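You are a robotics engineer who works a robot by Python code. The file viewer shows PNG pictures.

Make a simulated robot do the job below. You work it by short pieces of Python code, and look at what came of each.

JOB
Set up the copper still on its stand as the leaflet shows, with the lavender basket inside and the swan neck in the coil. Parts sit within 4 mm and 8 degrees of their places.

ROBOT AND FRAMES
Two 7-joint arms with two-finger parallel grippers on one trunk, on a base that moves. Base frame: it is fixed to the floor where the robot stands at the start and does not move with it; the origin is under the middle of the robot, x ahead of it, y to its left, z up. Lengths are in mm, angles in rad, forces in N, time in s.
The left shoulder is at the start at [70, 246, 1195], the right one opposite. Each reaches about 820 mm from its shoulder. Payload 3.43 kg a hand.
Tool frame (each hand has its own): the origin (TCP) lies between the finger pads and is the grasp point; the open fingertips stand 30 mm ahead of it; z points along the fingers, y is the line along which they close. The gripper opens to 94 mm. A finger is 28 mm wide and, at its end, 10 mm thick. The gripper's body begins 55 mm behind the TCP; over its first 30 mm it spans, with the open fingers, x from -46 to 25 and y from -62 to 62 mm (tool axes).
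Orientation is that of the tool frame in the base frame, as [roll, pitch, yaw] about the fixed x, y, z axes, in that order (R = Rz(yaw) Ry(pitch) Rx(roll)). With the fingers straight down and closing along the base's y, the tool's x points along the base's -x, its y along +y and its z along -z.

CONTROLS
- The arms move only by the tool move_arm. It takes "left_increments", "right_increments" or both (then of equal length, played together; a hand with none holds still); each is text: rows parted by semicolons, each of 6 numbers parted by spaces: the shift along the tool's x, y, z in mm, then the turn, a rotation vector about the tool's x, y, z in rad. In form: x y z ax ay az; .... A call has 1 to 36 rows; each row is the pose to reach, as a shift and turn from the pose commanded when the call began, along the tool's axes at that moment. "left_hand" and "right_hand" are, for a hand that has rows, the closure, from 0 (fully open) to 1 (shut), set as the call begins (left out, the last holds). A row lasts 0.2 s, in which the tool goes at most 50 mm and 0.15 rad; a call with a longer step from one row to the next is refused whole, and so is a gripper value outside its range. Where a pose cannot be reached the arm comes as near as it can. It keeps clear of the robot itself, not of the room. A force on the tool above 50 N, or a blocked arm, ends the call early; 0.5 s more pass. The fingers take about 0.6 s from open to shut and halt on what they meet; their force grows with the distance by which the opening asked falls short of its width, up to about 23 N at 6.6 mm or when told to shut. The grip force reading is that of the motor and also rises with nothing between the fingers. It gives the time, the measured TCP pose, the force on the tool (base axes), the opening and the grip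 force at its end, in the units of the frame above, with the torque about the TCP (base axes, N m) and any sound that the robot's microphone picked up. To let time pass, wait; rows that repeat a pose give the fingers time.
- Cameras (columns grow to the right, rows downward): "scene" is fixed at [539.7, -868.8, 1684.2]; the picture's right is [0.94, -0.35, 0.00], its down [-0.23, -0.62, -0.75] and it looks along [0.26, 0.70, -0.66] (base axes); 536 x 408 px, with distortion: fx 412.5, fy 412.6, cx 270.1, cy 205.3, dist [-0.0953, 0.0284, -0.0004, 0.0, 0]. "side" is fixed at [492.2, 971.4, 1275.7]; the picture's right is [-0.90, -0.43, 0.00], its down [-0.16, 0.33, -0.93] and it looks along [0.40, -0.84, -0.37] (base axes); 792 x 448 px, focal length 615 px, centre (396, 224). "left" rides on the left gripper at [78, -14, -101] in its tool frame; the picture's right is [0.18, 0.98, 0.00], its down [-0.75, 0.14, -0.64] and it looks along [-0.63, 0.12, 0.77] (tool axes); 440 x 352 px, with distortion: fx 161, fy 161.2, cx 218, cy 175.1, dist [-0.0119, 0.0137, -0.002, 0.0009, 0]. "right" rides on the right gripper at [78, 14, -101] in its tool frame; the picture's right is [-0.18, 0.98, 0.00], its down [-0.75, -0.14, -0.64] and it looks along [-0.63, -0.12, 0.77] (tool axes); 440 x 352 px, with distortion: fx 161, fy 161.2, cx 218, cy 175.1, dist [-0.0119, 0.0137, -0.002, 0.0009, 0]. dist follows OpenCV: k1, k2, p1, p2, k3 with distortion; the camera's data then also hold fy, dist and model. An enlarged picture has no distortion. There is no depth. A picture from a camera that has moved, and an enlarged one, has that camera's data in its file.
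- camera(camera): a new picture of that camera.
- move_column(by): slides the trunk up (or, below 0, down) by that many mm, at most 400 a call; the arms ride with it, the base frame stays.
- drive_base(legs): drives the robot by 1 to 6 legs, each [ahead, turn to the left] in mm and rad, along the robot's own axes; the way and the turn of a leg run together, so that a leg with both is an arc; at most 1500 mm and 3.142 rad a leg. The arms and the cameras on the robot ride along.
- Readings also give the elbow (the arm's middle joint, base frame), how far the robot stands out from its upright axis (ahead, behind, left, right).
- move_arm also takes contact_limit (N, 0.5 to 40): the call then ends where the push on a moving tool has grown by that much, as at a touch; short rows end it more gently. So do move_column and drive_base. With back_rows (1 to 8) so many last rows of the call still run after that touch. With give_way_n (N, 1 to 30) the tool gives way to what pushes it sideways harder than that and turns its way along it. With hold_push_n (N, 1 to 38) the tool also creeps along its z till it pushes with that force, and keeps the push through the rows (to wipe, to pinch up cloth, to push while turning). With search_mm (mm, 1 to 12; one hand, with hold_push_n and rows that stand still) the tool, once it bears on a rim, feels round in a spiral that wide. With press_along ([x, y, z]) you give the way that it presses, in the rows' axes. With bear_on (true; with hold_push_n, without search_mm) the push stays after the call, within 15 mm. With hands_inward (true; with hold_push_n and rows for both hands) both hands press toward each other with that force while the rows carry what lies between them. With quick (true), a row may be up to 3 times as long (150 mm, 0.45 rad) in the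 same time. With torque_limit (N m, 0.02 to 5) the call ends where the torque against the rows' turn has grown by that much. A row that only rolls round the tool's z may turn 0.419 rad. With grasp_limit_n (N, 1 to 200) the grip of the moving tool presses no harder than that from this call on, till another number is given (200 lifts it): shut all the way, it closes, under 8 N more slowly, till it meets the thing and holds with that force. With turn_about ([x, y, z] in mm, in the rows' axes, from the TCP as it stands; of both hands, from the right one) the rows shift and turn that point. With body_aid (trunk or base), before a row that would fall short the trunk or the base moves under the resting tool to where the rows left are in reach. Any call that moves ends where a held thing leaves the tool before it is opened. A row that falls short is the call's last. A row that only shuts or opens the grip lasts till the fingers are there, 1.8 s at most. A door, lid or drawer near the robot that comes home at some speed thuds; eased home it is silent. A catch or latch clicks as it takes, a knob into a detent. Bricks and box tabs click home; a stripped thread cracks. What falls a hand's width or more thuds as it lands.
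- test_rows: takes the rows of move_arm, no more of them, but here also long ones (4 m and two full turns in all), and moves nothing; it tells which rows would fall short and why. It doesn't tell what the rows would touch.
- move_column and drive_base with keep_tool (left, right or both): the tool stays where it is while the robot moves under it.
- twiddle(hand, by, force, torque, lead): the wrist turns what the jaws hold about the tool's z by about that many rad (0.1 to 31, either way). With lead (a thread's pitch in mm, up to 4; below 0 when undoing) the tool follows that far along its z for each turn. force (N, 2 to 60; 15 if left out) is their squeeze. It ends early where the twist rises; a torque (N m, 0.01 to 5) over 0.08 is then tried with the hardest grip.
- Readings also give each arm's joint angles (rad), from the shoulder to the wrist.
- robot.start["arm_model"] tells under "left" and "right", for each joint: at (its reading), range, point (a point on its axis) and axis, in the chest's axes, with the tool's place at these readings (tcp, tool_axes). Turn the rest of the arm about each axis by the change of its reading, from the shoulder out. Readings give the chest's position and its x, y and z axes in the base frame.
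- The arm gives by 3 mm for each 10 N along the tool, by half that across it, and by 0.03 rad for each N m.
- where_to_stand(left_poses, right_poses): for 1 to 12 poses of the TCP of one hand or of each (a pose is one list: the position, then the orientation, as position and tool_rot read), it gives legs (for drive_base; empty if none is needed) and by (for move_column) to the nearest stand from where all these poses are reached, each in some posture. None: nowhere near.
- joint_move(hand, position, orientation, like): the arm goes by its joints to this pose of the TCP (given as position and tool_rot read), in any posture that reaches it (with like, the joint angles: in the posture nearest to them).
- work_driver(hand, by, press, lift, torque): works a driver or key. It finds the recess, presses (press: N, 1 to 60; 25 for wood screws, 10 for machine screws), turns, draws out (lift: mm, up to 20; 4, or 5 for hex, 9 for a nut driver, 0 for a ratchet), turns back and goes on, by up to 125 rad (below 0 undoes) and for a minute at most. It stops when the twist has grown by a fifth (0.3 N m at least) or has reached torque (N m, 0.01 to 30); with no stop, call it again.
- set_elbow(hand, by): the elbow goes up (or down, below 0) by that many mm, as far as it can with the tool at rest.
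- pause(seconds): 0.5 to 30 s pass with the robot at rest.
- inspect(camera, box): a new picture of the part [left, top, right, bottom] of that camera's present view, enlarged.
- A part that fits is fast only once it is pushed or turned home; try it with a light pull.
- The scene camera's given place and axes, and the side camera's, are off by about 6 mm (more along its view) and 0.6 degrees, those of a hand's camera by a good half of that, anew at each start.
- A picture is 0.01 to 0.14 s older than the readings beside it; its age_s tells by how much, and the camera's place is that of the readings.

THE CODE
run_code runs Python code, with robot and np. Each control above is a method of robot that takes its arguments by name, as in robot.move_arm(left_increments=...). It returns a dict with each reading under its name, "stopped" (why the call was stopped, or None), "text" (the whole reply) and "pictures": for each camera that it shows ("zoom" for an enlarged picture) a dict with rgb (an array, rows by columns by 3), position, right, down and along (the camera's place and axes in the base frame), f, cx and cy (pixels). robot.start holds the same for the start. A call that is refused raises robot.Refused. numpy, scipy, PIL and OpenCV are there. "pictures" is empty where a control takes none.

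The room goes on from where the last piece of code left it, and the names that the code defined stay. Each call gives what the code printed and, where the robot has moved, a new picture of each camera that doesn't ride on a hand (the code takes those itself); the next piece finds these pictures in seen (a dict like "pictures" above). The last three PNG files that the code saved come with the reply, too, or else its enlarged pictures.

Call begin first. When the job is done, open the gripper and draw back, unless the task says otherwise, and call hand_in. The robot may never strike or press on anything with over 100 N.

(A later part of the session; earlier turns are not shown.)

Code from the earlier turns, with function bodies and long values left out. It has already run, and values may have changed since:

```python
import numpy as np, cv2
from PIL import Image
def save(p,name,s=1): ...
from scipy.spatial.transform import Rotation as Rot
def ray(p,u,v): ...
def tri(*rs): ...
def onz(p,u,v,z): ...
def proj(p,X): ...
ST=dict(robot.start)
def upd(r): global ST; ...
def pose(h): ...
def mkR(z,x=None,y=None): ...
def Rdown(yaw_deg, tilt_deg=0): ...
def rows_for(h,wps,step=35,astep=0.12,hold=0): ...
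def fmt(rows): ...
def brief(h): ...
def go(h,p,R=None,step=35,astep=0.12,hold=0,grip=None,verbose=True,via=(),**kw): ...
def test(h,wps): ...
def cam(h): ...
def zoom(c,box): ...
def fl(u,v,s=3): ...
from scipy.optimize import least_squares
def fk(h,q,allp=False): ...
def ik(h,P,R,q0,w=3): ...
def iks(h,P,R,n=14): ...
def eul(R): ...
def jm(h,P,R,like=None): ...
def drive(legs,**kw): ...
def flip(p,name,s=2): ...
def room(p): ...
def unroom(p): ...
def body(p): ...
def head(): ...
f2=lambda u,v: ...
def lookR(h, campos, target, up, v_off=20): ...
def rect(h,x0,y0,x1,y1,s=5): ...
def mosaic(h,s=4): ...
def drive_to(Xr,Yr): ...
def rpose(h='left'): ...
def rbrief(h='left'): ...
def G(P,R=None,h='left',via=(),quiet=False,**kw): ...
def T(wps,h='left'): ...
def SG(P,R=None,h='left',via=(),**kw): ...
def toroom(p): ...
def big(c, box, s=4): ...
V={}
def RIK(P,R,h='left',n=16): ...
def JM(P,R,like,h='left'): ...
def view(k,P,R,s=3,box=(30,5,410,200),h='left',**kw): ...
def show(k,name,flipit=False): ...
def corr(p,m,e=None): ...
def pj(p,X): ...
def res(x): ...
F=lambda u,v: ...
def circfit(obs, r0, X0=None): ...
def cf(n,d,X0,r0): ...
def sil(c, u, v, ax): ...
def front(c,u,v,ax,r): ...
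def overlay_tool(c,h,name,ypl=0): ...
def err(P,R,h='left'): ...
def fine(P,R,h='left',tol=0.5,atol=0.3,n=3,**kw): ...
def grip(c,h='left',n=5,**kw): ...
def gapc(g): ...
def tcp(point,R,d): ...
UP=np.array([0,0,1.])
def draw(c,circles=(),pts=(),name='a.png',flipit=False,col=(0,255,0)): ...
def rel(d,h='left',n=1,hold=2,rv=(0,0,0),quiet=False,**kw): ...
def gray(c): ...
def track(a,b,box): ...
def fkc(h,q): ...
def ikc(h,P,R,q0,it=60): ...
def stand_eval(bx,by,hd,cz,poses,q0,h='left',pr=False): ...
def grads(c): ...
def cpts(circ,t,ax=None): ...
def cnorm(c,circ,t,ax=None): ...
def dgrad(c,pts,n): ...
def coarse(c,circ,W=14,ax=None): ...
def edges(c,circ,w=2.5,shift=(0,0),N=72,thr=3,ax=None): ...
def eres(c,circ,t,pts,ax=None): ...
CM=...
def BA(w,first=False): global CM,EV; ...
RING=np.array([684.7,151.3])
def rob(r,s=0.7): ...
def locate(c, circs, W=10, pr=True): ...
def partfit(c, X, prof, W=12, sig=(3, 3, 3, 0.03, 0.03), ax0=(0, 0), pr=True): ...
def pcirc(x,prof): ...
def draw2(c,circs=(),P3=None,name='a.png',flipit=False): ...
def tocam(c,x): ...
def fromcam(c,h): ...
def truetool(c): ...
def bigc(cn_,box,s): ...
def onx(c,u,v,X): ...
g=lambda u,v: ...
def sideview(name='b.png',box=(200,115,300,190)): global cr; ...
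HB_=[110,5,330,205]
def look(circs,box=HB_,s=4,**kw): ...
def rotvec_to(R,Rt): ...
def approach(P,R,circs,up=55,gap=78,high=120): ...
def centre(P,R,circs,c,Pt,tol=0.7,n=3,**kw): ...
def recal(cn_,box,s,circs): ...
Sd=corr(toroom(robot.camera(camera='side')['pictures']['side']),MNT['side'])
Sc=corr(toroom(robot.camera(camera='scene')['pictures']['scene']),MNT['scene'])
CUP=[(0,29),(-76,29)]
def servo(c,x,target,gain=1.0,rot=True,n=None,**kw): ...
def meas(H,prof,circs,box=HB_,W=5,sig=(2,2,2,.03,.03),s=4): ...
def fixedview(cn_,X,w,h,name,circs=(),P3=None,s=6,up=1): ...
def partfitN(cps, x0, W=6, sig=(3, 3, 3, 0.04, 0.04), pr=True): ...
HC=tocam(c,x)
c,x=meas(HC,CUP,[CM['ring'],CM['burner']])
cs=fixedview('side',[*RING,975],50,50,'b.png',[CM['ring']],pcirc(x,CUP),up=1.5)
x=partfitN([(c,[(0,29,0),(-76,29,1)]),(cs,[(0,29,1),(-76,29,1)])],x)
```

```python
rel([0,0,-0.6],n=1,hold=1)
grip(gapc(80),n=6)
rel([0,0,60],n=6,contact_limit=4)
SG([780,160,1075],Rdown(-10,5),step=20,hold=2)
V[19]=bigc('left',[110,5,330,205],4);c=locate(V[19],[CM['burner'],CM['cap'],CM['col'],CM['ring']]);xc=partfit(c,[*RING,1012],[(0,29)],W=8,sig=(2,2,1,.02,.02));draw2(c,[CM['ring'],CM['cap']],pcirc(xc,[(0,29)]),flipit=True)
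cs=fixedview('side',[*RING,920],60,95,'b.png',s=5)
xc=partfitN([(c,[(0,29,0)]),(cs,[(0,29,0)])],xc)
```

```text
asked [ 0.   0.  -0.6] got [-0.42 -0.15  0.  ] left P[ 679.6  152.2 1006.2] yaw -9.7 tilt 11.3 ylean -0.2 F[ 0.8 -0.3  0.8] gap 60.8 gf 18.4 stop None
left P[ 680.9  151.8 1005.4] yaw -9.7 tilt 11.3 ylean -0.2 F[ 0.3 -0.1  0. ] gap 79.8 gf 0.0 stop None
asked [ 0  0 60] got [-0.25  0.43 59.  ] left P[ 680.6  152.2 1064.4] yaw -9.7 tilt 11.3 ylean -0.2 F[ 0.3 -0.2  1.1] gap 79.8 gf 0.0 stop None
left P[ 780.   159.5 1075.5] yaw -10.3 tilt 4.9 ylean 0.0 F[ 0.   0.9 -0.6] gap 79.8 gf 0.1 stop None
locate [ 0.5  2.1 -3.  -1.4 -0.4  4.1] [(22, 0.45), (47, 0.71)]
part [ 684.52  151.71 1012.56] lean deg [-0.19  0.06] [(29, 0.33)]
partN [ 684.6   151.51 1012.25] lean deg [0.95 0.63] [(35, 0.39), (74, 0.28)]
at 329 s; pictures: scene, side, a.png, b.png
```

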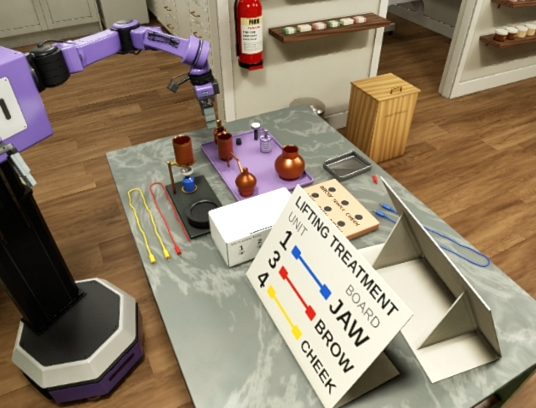

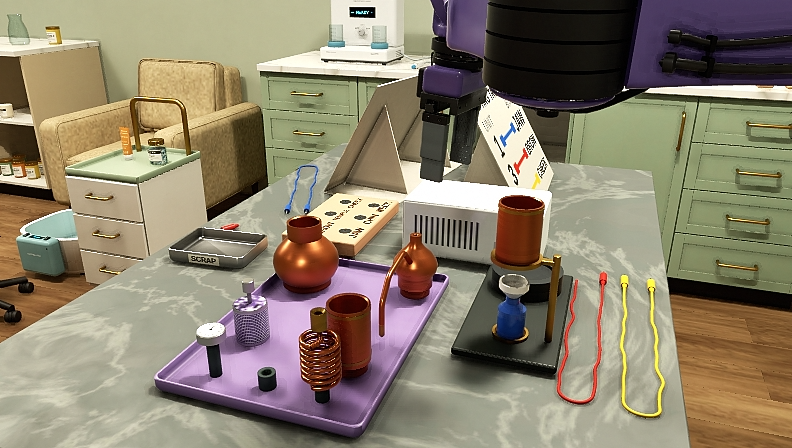

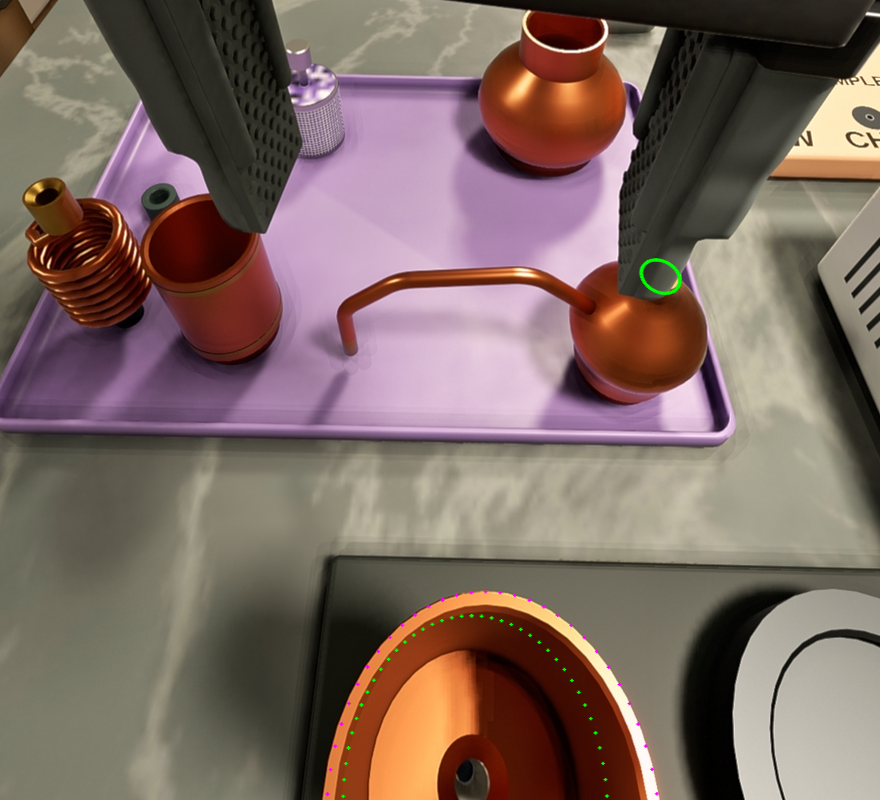

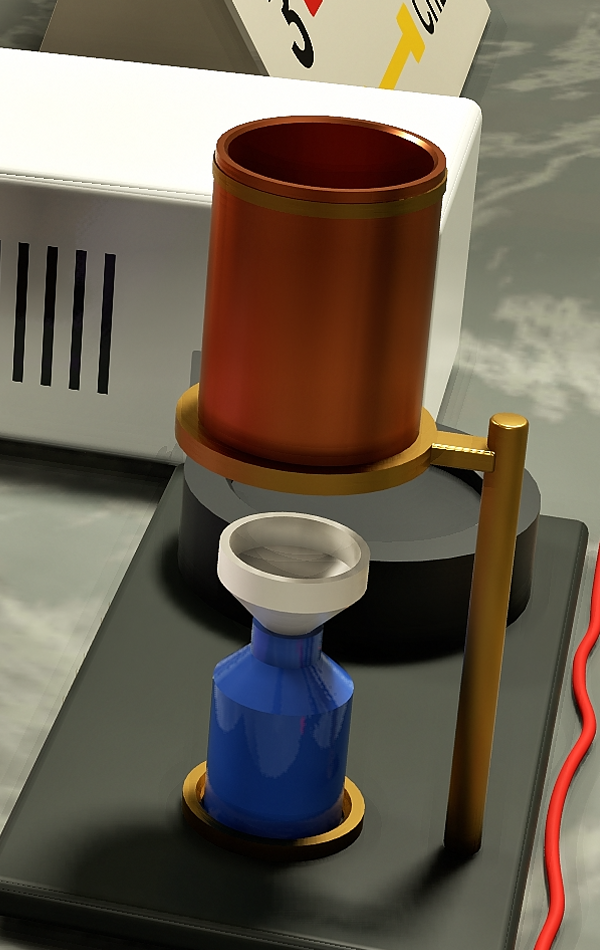

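```python
CM['cup2']=np.array([684.6,151.5,1012.2,29])
Rk=Rdown(-10,0);Pk=np.array([880.07,351.03,939.0])
print(T([(Pk+UP*100,Rk),(Pk,Rk),(Pk+UP*230,Rk),([684.6,151.5,1169],Rk),([684.6,151.5,1045],Rk)]))
SG([850,300,1080],Rk)
c,Pt,Rt=approach(Pk,Rk,[CM['coil'],CM['col']],up=35,gap=40,high=90)
rel(Pk-Pt,n=10,hold=3,rv=rotvec_to(Rk,Rt),contact_limit=3)
c,Pt,Rt=look([CM['coil'],CM['col']]);print('true',Pt.round(1),'want',Pk.round(1))
c,Pt=centre(Pk,Rk,[CM['coil'],CM['col']],c,Pt,tol=0.5)
draw2(c,[CM['coil'],CM['col']],flipit=True)
cs=fixedview('side',[880,351,880],50,75,'b.png',s=6)
```

```text
every row is in reach
left P[ 848.2  300.3 1077.5] yaw -9.9 tilt 0.2 ylean -0.0 F[-1.3 -1.2  0.3] gap 79.8 gf 0.1 stop None
left P[ 880.6  352.9 1032.2] yaw -9.9 tilt -0.2 ylean -0.1 F[ 0.6  0.2 -0.2] gap 40.3 gf 0.0 stop None
left P[881.4 350.3 973.4] yaw -9.9 tilt -0.2 ylean -0.0 F[ 0.5 -0.5 -0.2] gap 40.3 gf 0.0 stop None
locate [-0.4 -0.2  0.7  0.3 -0.   0.8] [(66, 0.24), (69, 0.2)]
true [881.6 349.9 972.7] want [880.1 351.  974. ]
asked [ -1.57   1.1  -33.7 ] got [ -2.78   1.96 -35.  ] left P[878.6 352.3 938.4] yaw -10.0 tilt 0.2 ylean -0.2 F[ 0.9  0.9 -0.2] gap 40.3 gf 0.1 stop None
locate [-0.3  0.5  0.7 -0.1  0.   0.3] [(72, 0.01), (70, 0.23)]
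true [879.4 352.  938.2] want [880.1 351.  939. ]
locate [ 0.  -0.2  0.5  0.   0.4 -0.6] [(71, 0.23), (67, 0.22)]
true [879.7 349.9 938. ] want [880.1 351.  939. ]
locate [ 0.5 -1.2 -0.5  1.7 -0.   1.2] [(71, 0.01), (70, 0.24)]
true [878.6 351.3 939.9] want [880.1 351.  939. ]
at 338 s; pictures: scene, side, a.png, b.png
```

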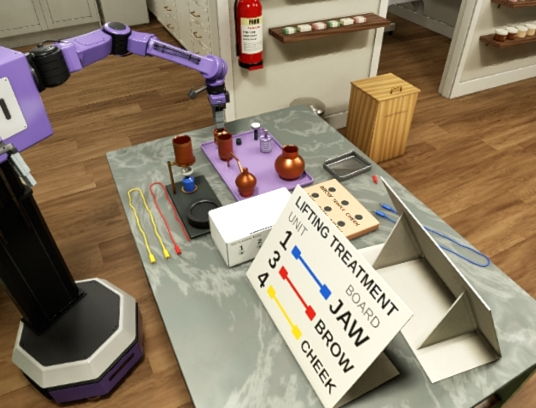

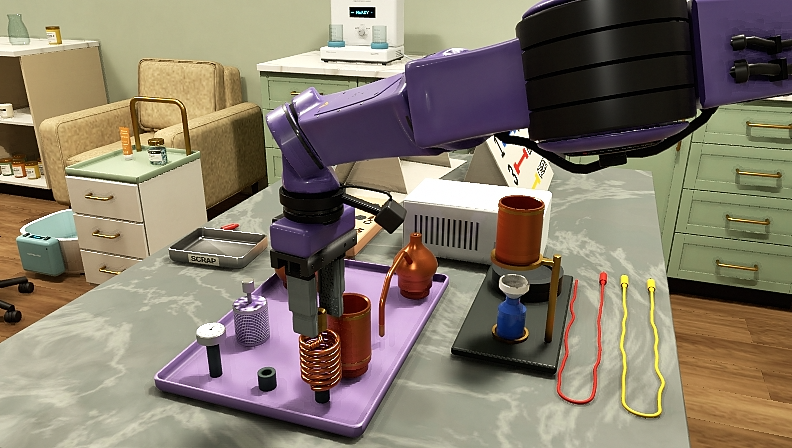

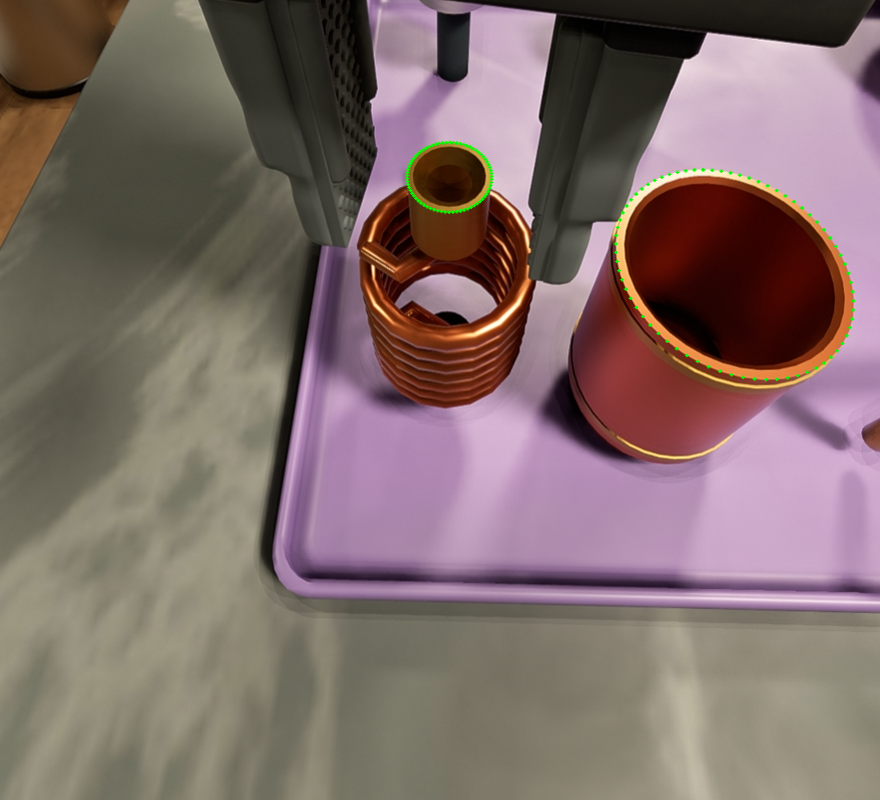

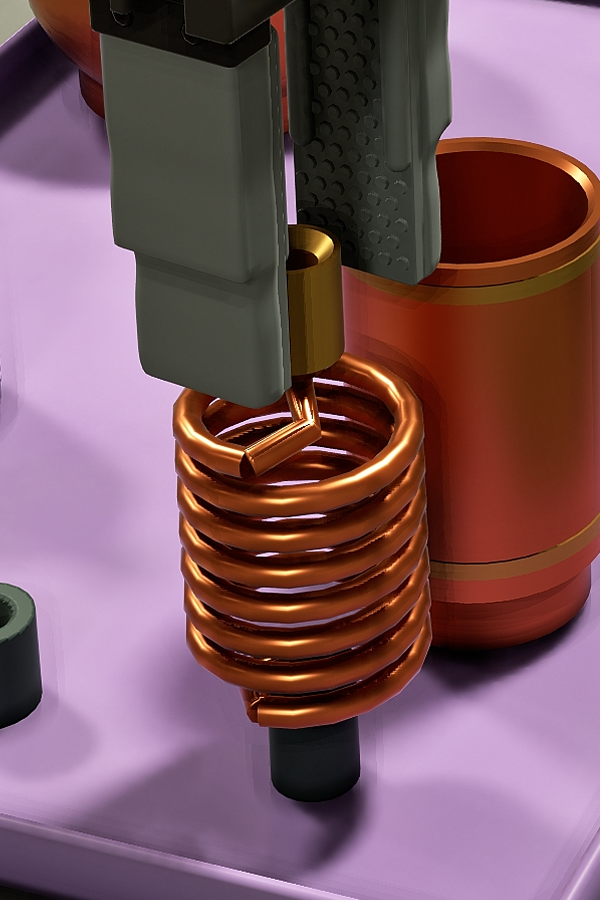

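```python
SOC=[(0,9.5),(-21.5,9.5)]
grip(1.0,n=7,grasp_limit_n=200)
c=locate(bigc('left',HB_,4),[CM['col']]);x=partfit(c,CM['coil'][:3],SOC[:1],W=6,sig=(2,2,.7,.005,.005));HK=tocam(c,x)
rel([0,0,40],n=12,contact_limit=5)
P,R=rpose();G([P[0],P[1],1060],Rk,step=20,hold=2)
c,x=meas(HK,SOC[:1],[CM['col']],sig=(1,1,1,.005,.005))
ax=lambda x,dz:x[:3]+Rot.from_rotvec([x[3],x[4],0]).apply([0,0,dz])
draw2(c,[CM['col']],pcirc(x,SOC),flipit=True)
cs=fixedview('side',x[:3]-[0,0,60],50,75,'b.png',P3=np.array([ax(x,d) for d in range(-130,1,10)]),s=6)
cc=fixedview('scene',x[:3]-[0,0,60],30,35,'c.png',P3=np.array([ax(x,d) for d in range(-130,1,10)]),s=6,up=2)
```

```text
left P[880.  350.7 940.2] yaw -9.9 tilt 0.4 ylean 0.3 F[-0.8  0.1 -1.1] gap 18.1 gf 22.6 stop None
locate [-0.7 -0.2 -0.9  0.5 -1.3 -0.3] [(69, 0.2)]
part [880.37 351.27 924.43] lean deg [-0.01  0.06] [(48, 0.26)]
asked [ 0  0 40] got [1.e-02 1.e-01 4.e+01] left P[880.  350.8 980.2] yaw -9.9 tilt 0.4 ylean 0.3 F[-1.1 -0.7 -1.4] gap 18.1 gf 23.0 stop None
left P[ 879.9  349.2 1061.5] yaw -9.8 tilt 0.1 ylean -0.3 F[-0.  -0.1 -1.8] gap 18.1 gf 22.9 stop None
locate [-0.1 -0.2 -0.1  0.5 -0.3 -0.1] [(70, 0.26)]
part [ 881.53  349.17 1044.45] lean deg [-0.39  0.45] [(52, 0.27)]
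at 345 s; pictures: scene, side, a.png, b.png, c.png
```

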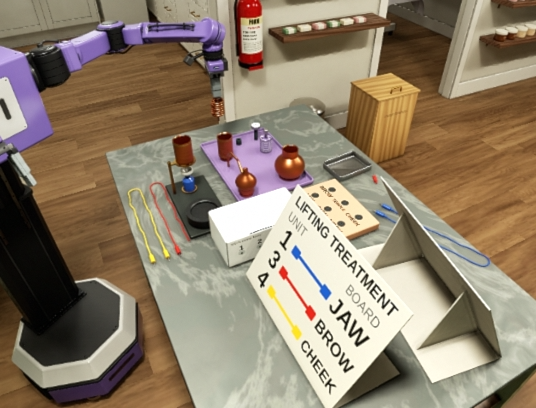

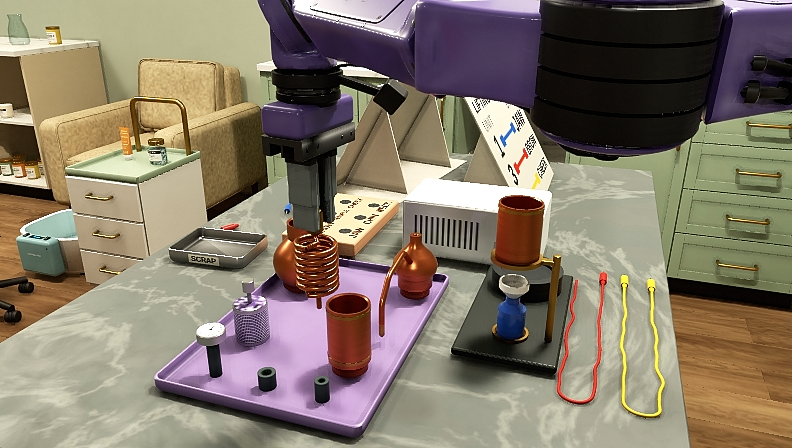

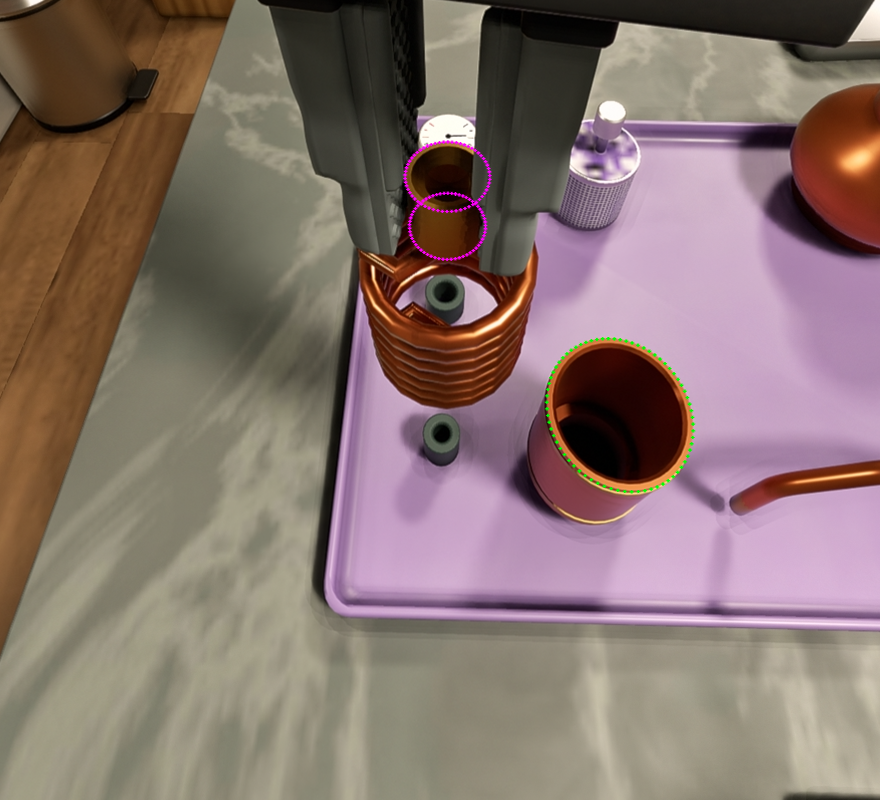

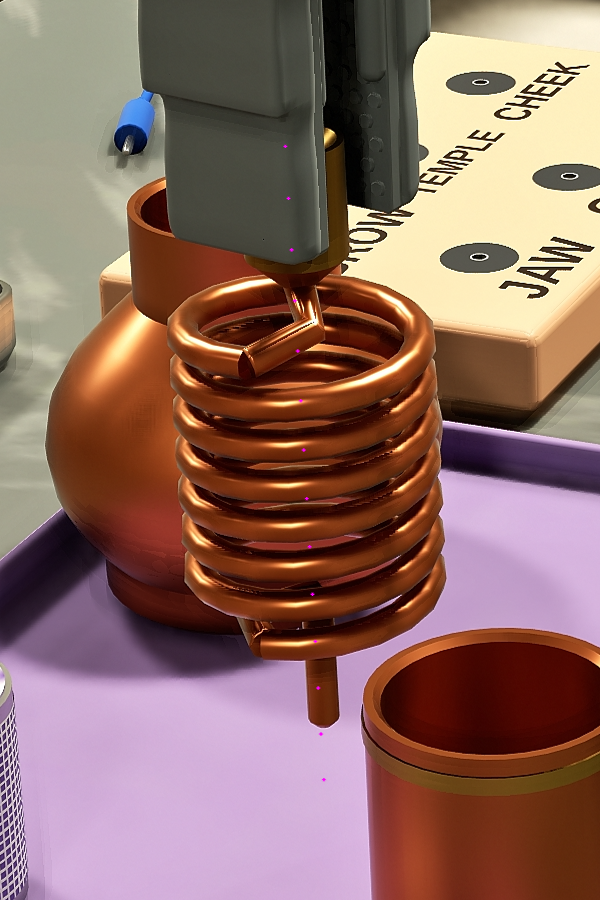

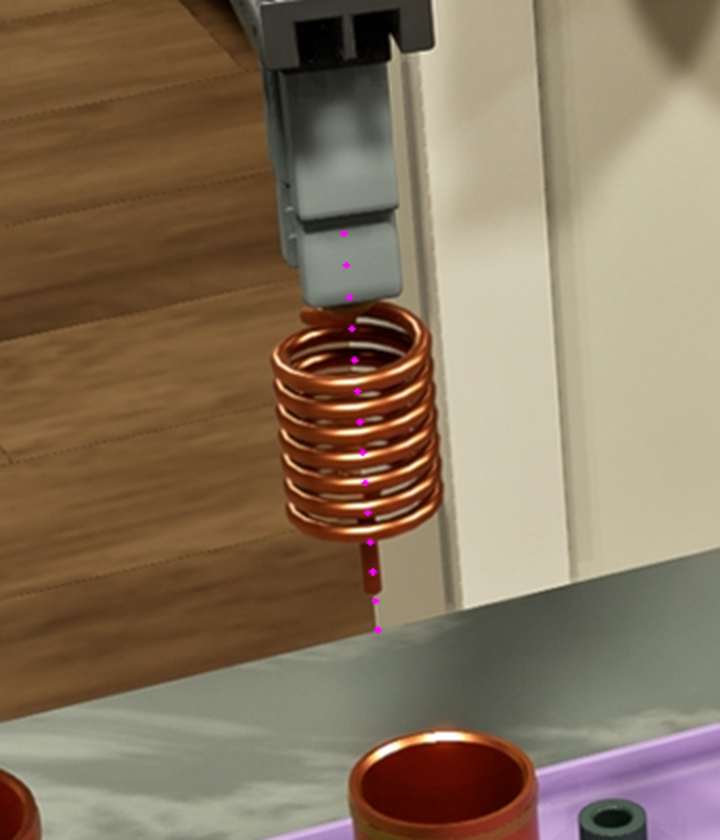

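```python
P,R=rpose()
SG([686,151.5,1165],Rk,via=[([P[0],P[1],1165],Rk)],step=22,hold=3)
c,x=meas(HK,SOC[:1],[CM['cup2'],CM['burner'],CM['col'],CM['cap']],sig=(1,1,1,.003,.003))
draw2(c,[CM['cup2'],CM['col'],CM['burner']],np.vstack([pcirc(x,SOC+[(-90,24)])]),flipit=True)
axp=lambda x:np.array([ax(x,d) for d in range(-118,1,10)])
cs=fixedview('side',x[:3]-[0,0,100],50,70,'b.png',[CM['cup2']],P3=axp(x),s=6)
cc=fixedview('scene',x[:3]-[0,0,90],30,40,'c.png',[CM['cup2']],P3=axp(x),s=6,up=2)
print(ST['left_joint angles'],room(ST['left_elbow']))
```

```text
left P[ 685.7  155.  1166.2] yaw -10.3 tilt -0.2 ylean -0.1 F[ 0.4 -0.3 -1.8] gap 18.1 gf 23.7 stop None
locate [ 0.6  1.4 -0.3  1.5 -0.3  0.2] [(41, 0.35), (72, 0.26), (37, 0.26), (72, 0.25)]
part [ 686.53  154.14 1150.35] lean deg [-0.27  0.72] [(48, 0.22)]
[1.592, 1.613, 1.883, 2.065, -0.518, -2.368, 2.218] [ 638.2  472.7 1253.6]
at 349 s; pictures: scene, side, a.png, b.png, c.png
```

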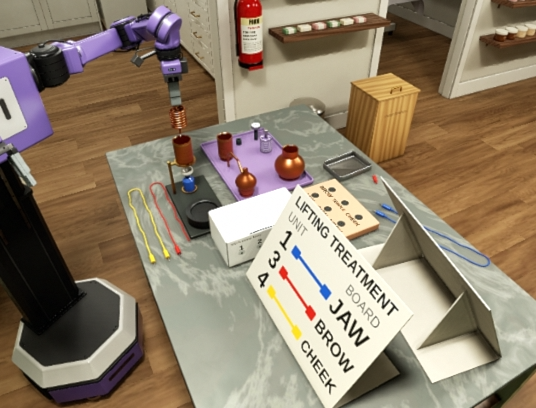

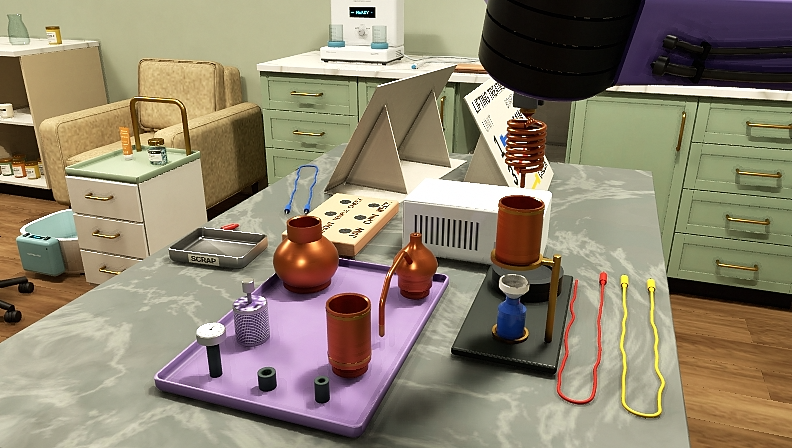

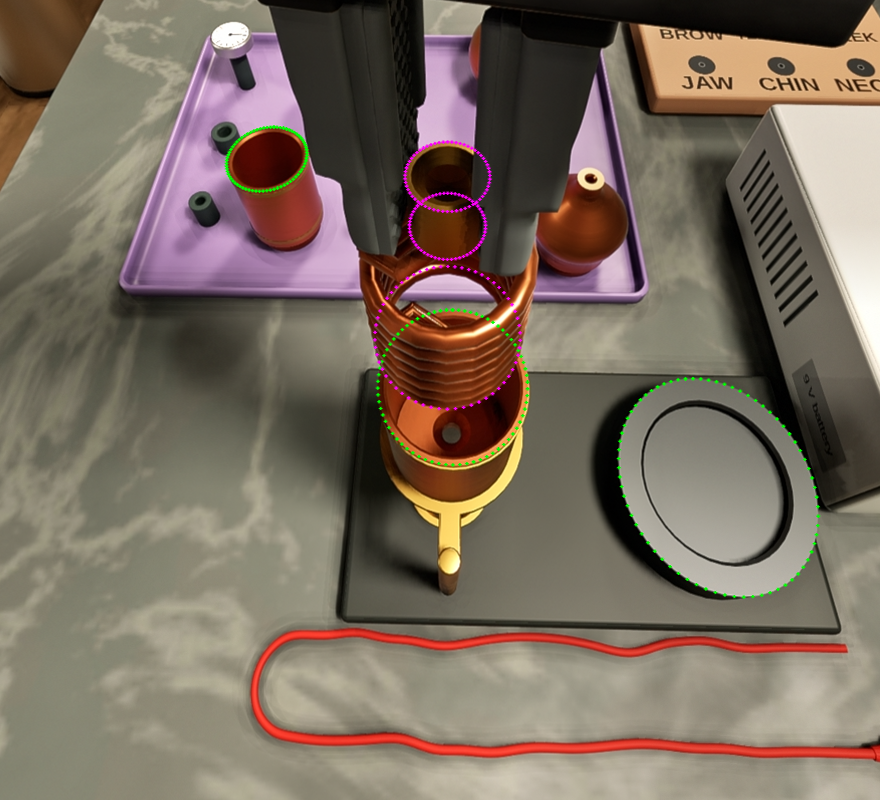

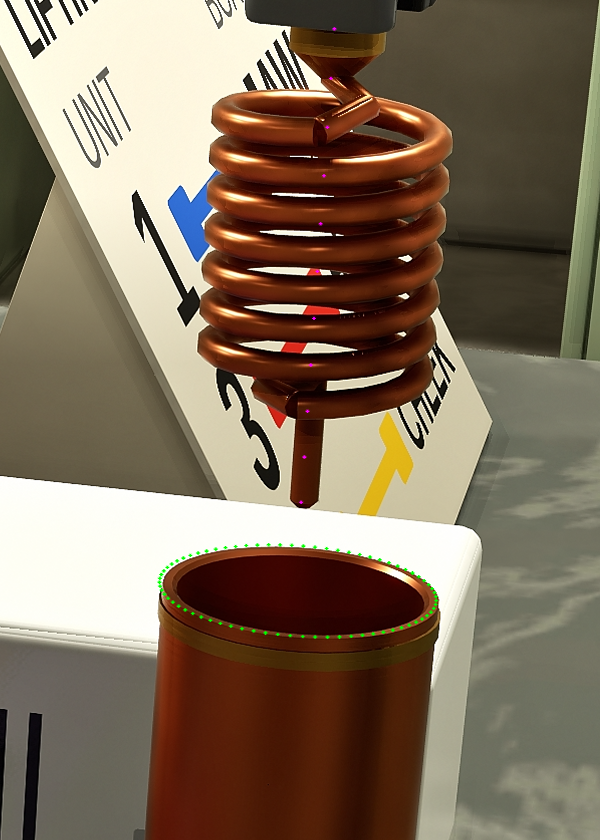

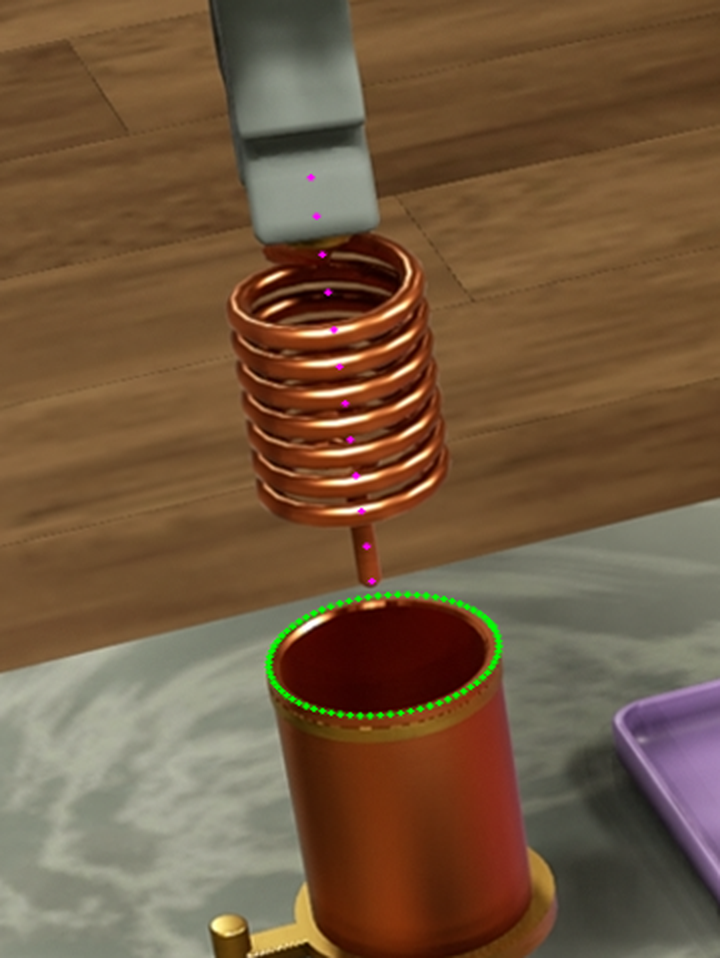

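```python
servo(c,x,[685.4,151.5,1114],n=8,contact_limit=3)
c,x=meas(HK,SOC[:1],[CM['cup2'],CM['burner'],CM['col'],CM['cap']],sig=(1,1,1,.003,.003))
draw2(c,[CM['cup2'],CM['col'],CM['burner']],np.vstack([pcirc(x,SOC+[(-90,24)])]),flipit=True)
vert=lambda XY,z0,z1:np.array([[*XY,z] for z in range(z0,z1,10)],float)
cs=fixedview('side',[*RING,1040],40,60,'b.png',[CM['cup2']],P3=vert(CM['cup2'][:2],1012,1120),s=6,up=1.5)
```

```text
asked [ -1.34  -2.72 -36.35] got [ -0.62  -2.54 -37.5 ] left P[ 685.1  152.4 1128.7] yaw -10.3 tilt 0.3 ylean 0.3 F[ 0.1 -0.  -1.1] gap 18.1 gf 23.2 stop None
locate [ 0.4  1.2 -0.5  0.8  0.1  0.5] [(49, 0.36), (69, 0.26), (43, 0.25), (72, 0.25)]
part [ 685.43  152.76 1113.51] lean deg [0.02 0.11] [(47, 0.22)]
at 352 s; pictures: scene, side, a.png, b.png
```

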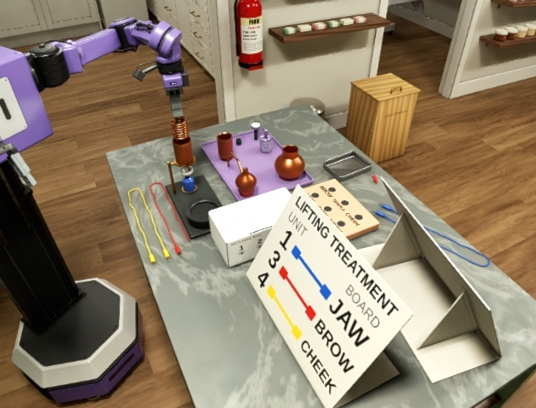

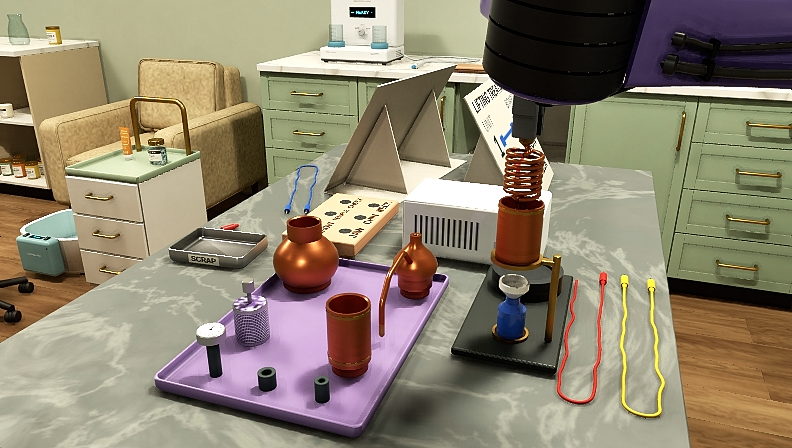

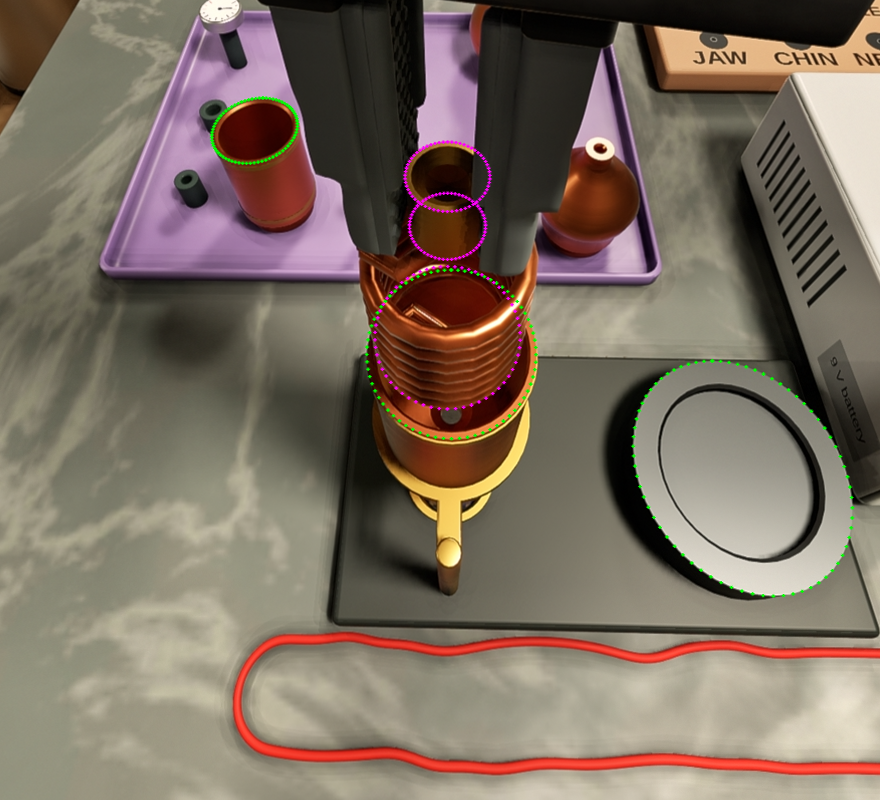

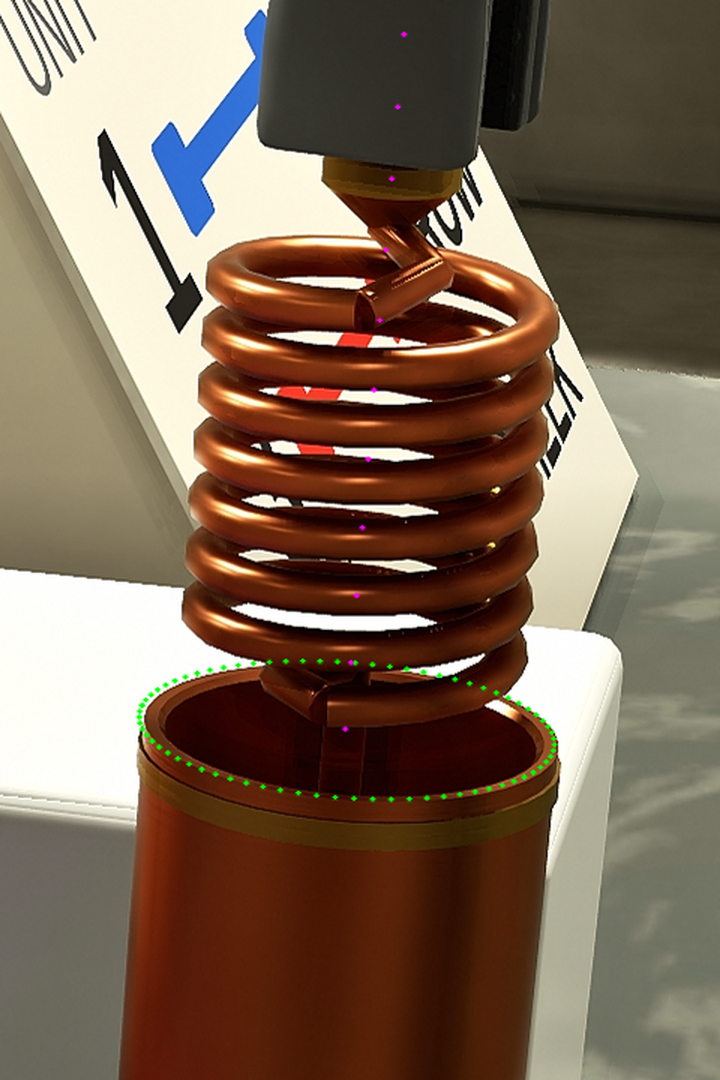

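```python
rel([0,-1.0,-3],n=2)
rel([0,0,-45],n=22,contact_limit=2.5)
c,x=meas(HK,SOC[:1],[CM['cup2'],CM['burner'],CM['col'],CM['cap']],sig=(1,1,1,.003,.003))
draw2(c,[CM['cup2'],CM['col'],CM['burner']],np.vstack([pcirc(x,SOC)]),flipit=True)
cs=fixedview('side',[*RING,990],40,70,'b.png',[CM['cup2']],P3=vert(CM['cup2'][:2],1012,1120),s=6,up=1.2)
```

```text
asked [ 0. -1. -3.] got [-0.57 -1.34 -2.1 ] left P[ 684.5  151.1 1126.6] yaw -10.3 tilt 0.3 ylean 0.3 F[-0.5  0.1 -1. ] gap 18.1 gf 22.4 stop None
asked [  0   0 -45] got [  0.14   0.29 -46.8 ] left P[ 684.7  151.4 1079.8] yaw -10.3 tilt 0.3 ylean 0.3 F[-0.2 -0.2 -1.4] gap 18.1 gf 23.2 stop None
locate [ 1.2  1.2  0.1  2.4 -1.   0.8] [(49, 0.33), (57, 0.23), (51, 0.34), (72, 0.45)]
part [ 685.96  151.26 1065.66] lean deg [-0.02  0.17] [(48, 0.24)]
at 357 s; pictures: scene, side, a.png, b.png
```

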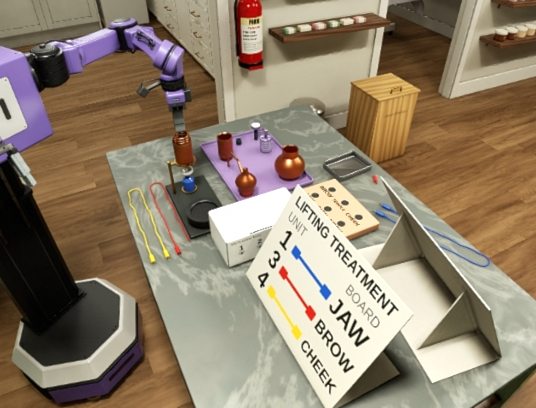

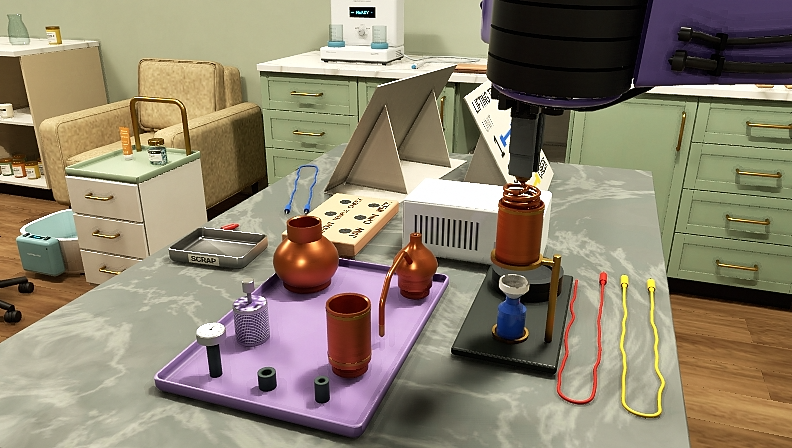

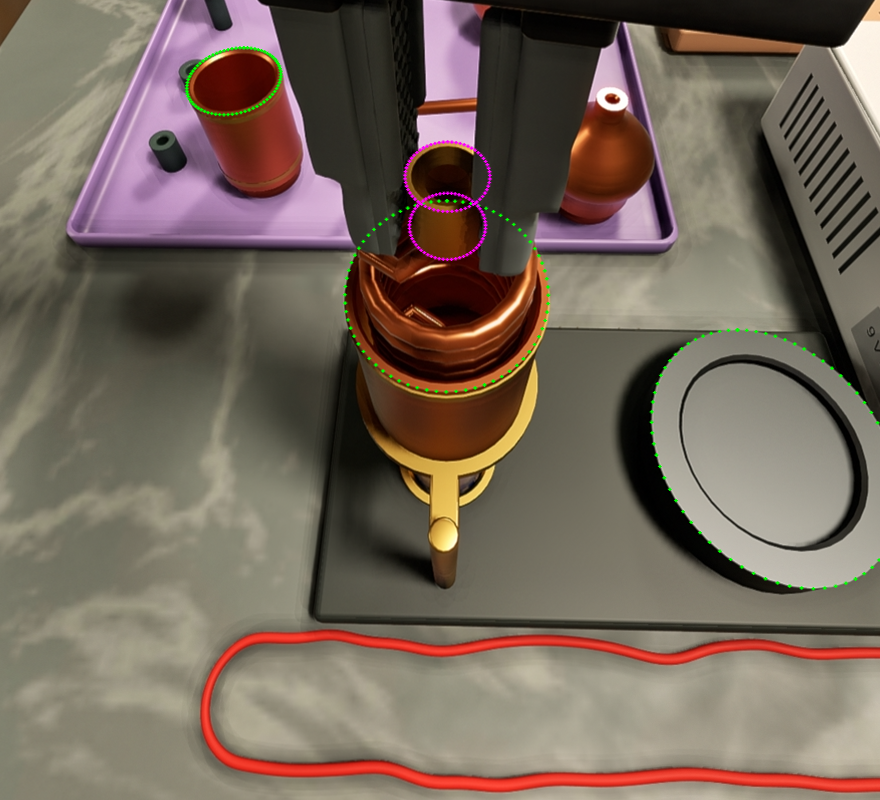

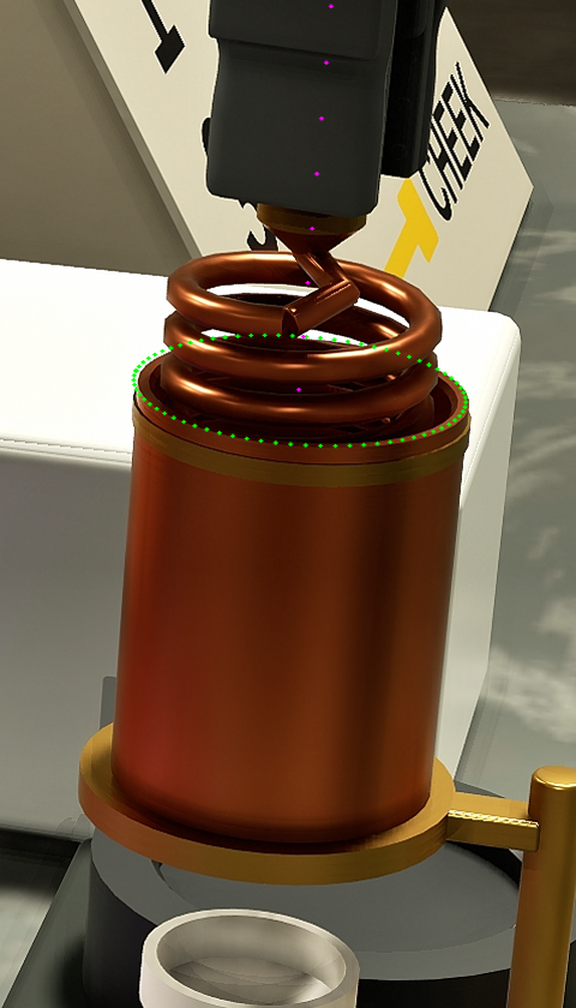

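```python
rel([-0.3,0,-39],n=28,contact_limit=2.5)
c,x=meas(HK,SOC[:1],[CM['cup2'],CM['burner'],CM['col'],CM['cap']],sig=(1,1,1,.003,.003))
draw2(c,[CM['cup2'],CM['col'],CM['burner']],np.vstack([pcirc(x,SOC)]),flipit=True)
cs=fixedview('side',[*RING,970],40,70,'b.png',[CM['cup2']],s=6,up=1.2)
```

```text
asked [ -0.3   0.  -39. ] got [ -1.52   0.7  -30.4 ] left P[ 683.1  152.1 1049.4] yaw -10.3 tilt 0.3 ylean 0.3 F[-0.5  1.1  0.3] gap 18.1 gf 22.7 stop stopped in row 25 (left hand): the force on the tool changed by as much as was asked; the commanded pose now lies on the row's line, as far along as the tool got
locate [ 0.1  0.7 -1.2  2.6 -0.6 -0.4] [(43, 0.34), (50, 0.23), (55, 0.33), (72, 0.47)]
part [ 685.39  151.54 1034.87] lean deg [-0.05  0.2 ] [(40, 0.25)]
at 363 s; pictures: scene, side, a.png, b.png
```

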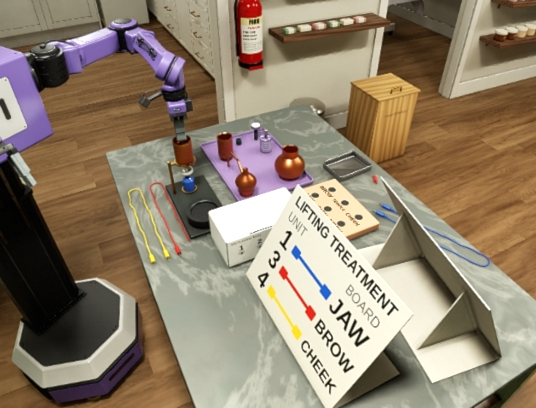

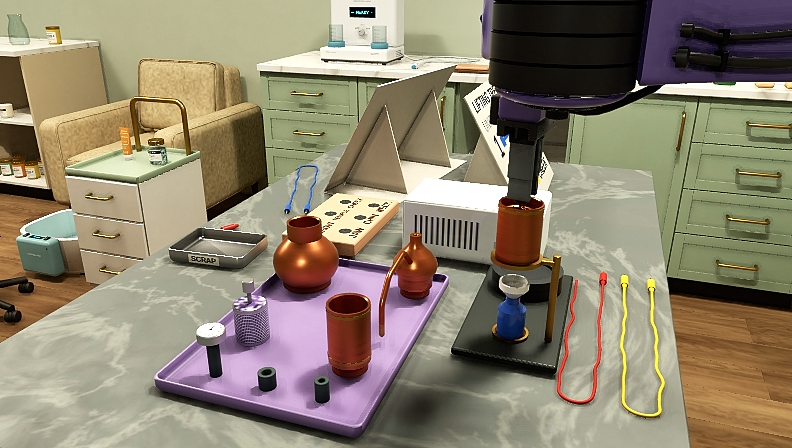

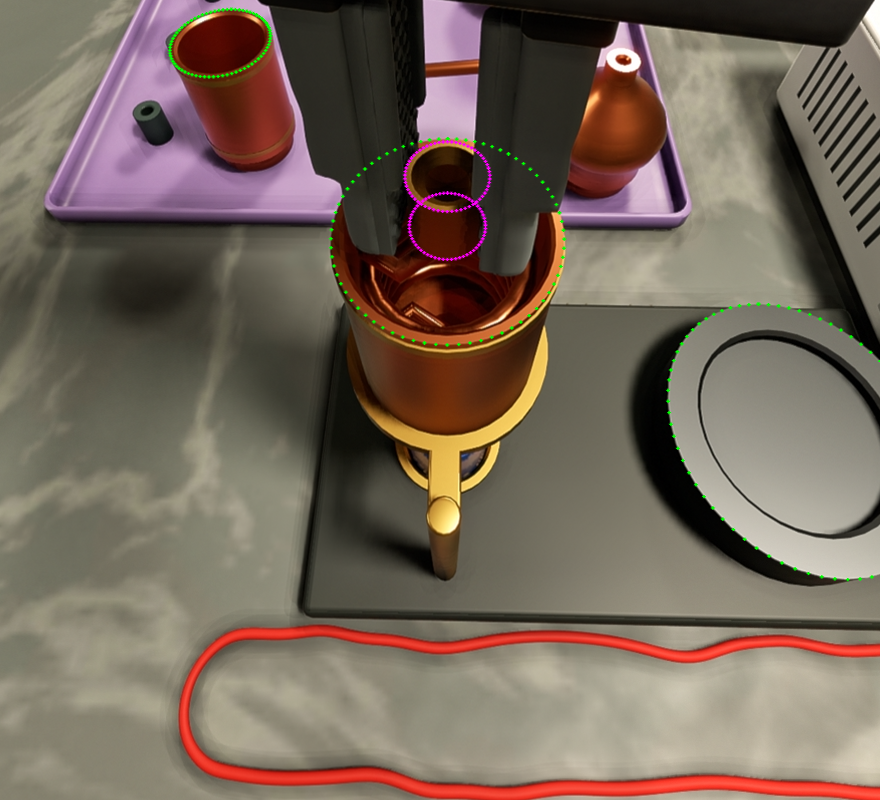

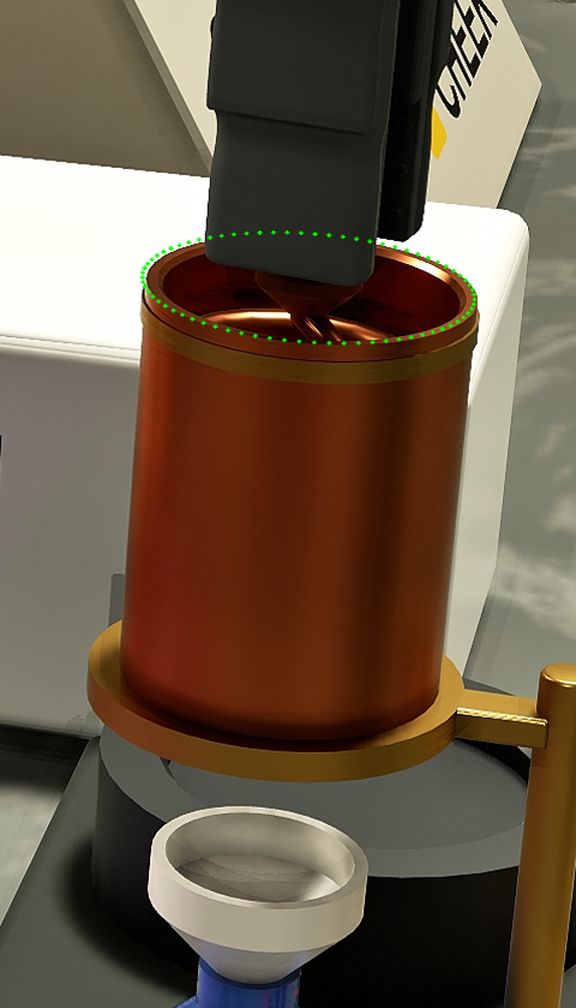

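```python
rel([0,0,-3],n=6,contact_limit=4)
grip(gapc(36),n=6)
rel([0,0,50],n=6,contact_limit=3)
c=locate(bigc('left',HB_,4),[CM['cup2'],CM['burner'],CM['col'],CM['cap']]);xk=partfit(c,[*CM['cup2'][:2],1034.8],SOC[:1],W=8,sig=(2,2,1,.02,.02))
cs=fixedview('side',[*RING,970],40,75,'b.png',s=6,up=1.2)
xk=partfitN([(c,[(0,9.5,0),(-21.5,9.5,1)]),(cs,[(0,9.5,0),(-21.5,9.5,1)])],xk)
draw2(c,[CM['cup2']],pcirc(xk,SOC),flipit=True)
```

```text
asked [ 0  0 -3] got [0. 0. 0.] left P[ 683.1  152.1 1049.4] yaw -10.3 tilt 0.3 ylean 0.1 F[-0.5 -0.   0. ] gap 18.1 gf 23.1 stop stopped in row 7 (left hand): the force on the tool changed by as much as was asked; the commanded pose now lies on the row's line, as far along as the tool got
left P[ 683.2  152.1 1049.3] yaw -10.3 tilt 0.3 ylean 0.1 F[-0.2  0.4 -0.4] gap 36.4 gf 0.0 stop None
asked [ 0  0 50] got [ 2.14 -1.38 49.8 ] left P[ 685.4  150.7 1099.1] yaw -10.3 tilt 0.3 ylean 0.1 F[-1.  -0.4  0.2] gap 36.4 gf 0.1 stop None
locate [-0.   0.4  0.1  3.3 -1.6  0.3] [(54, 0.18), (64, 0.31), (28, 0.48)]
part [ 685.3   151.51 1035.35] lean deg [-0.1  -0.29] [(68, 0.03)]
partN [ 685.35  151.47 1035.15] lean deg [0.86 0.92] [(91, 0.42), (32, 0.63), (50, 0.8)]
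at 369 s; pictures: scene, side, b.png, a.png
```

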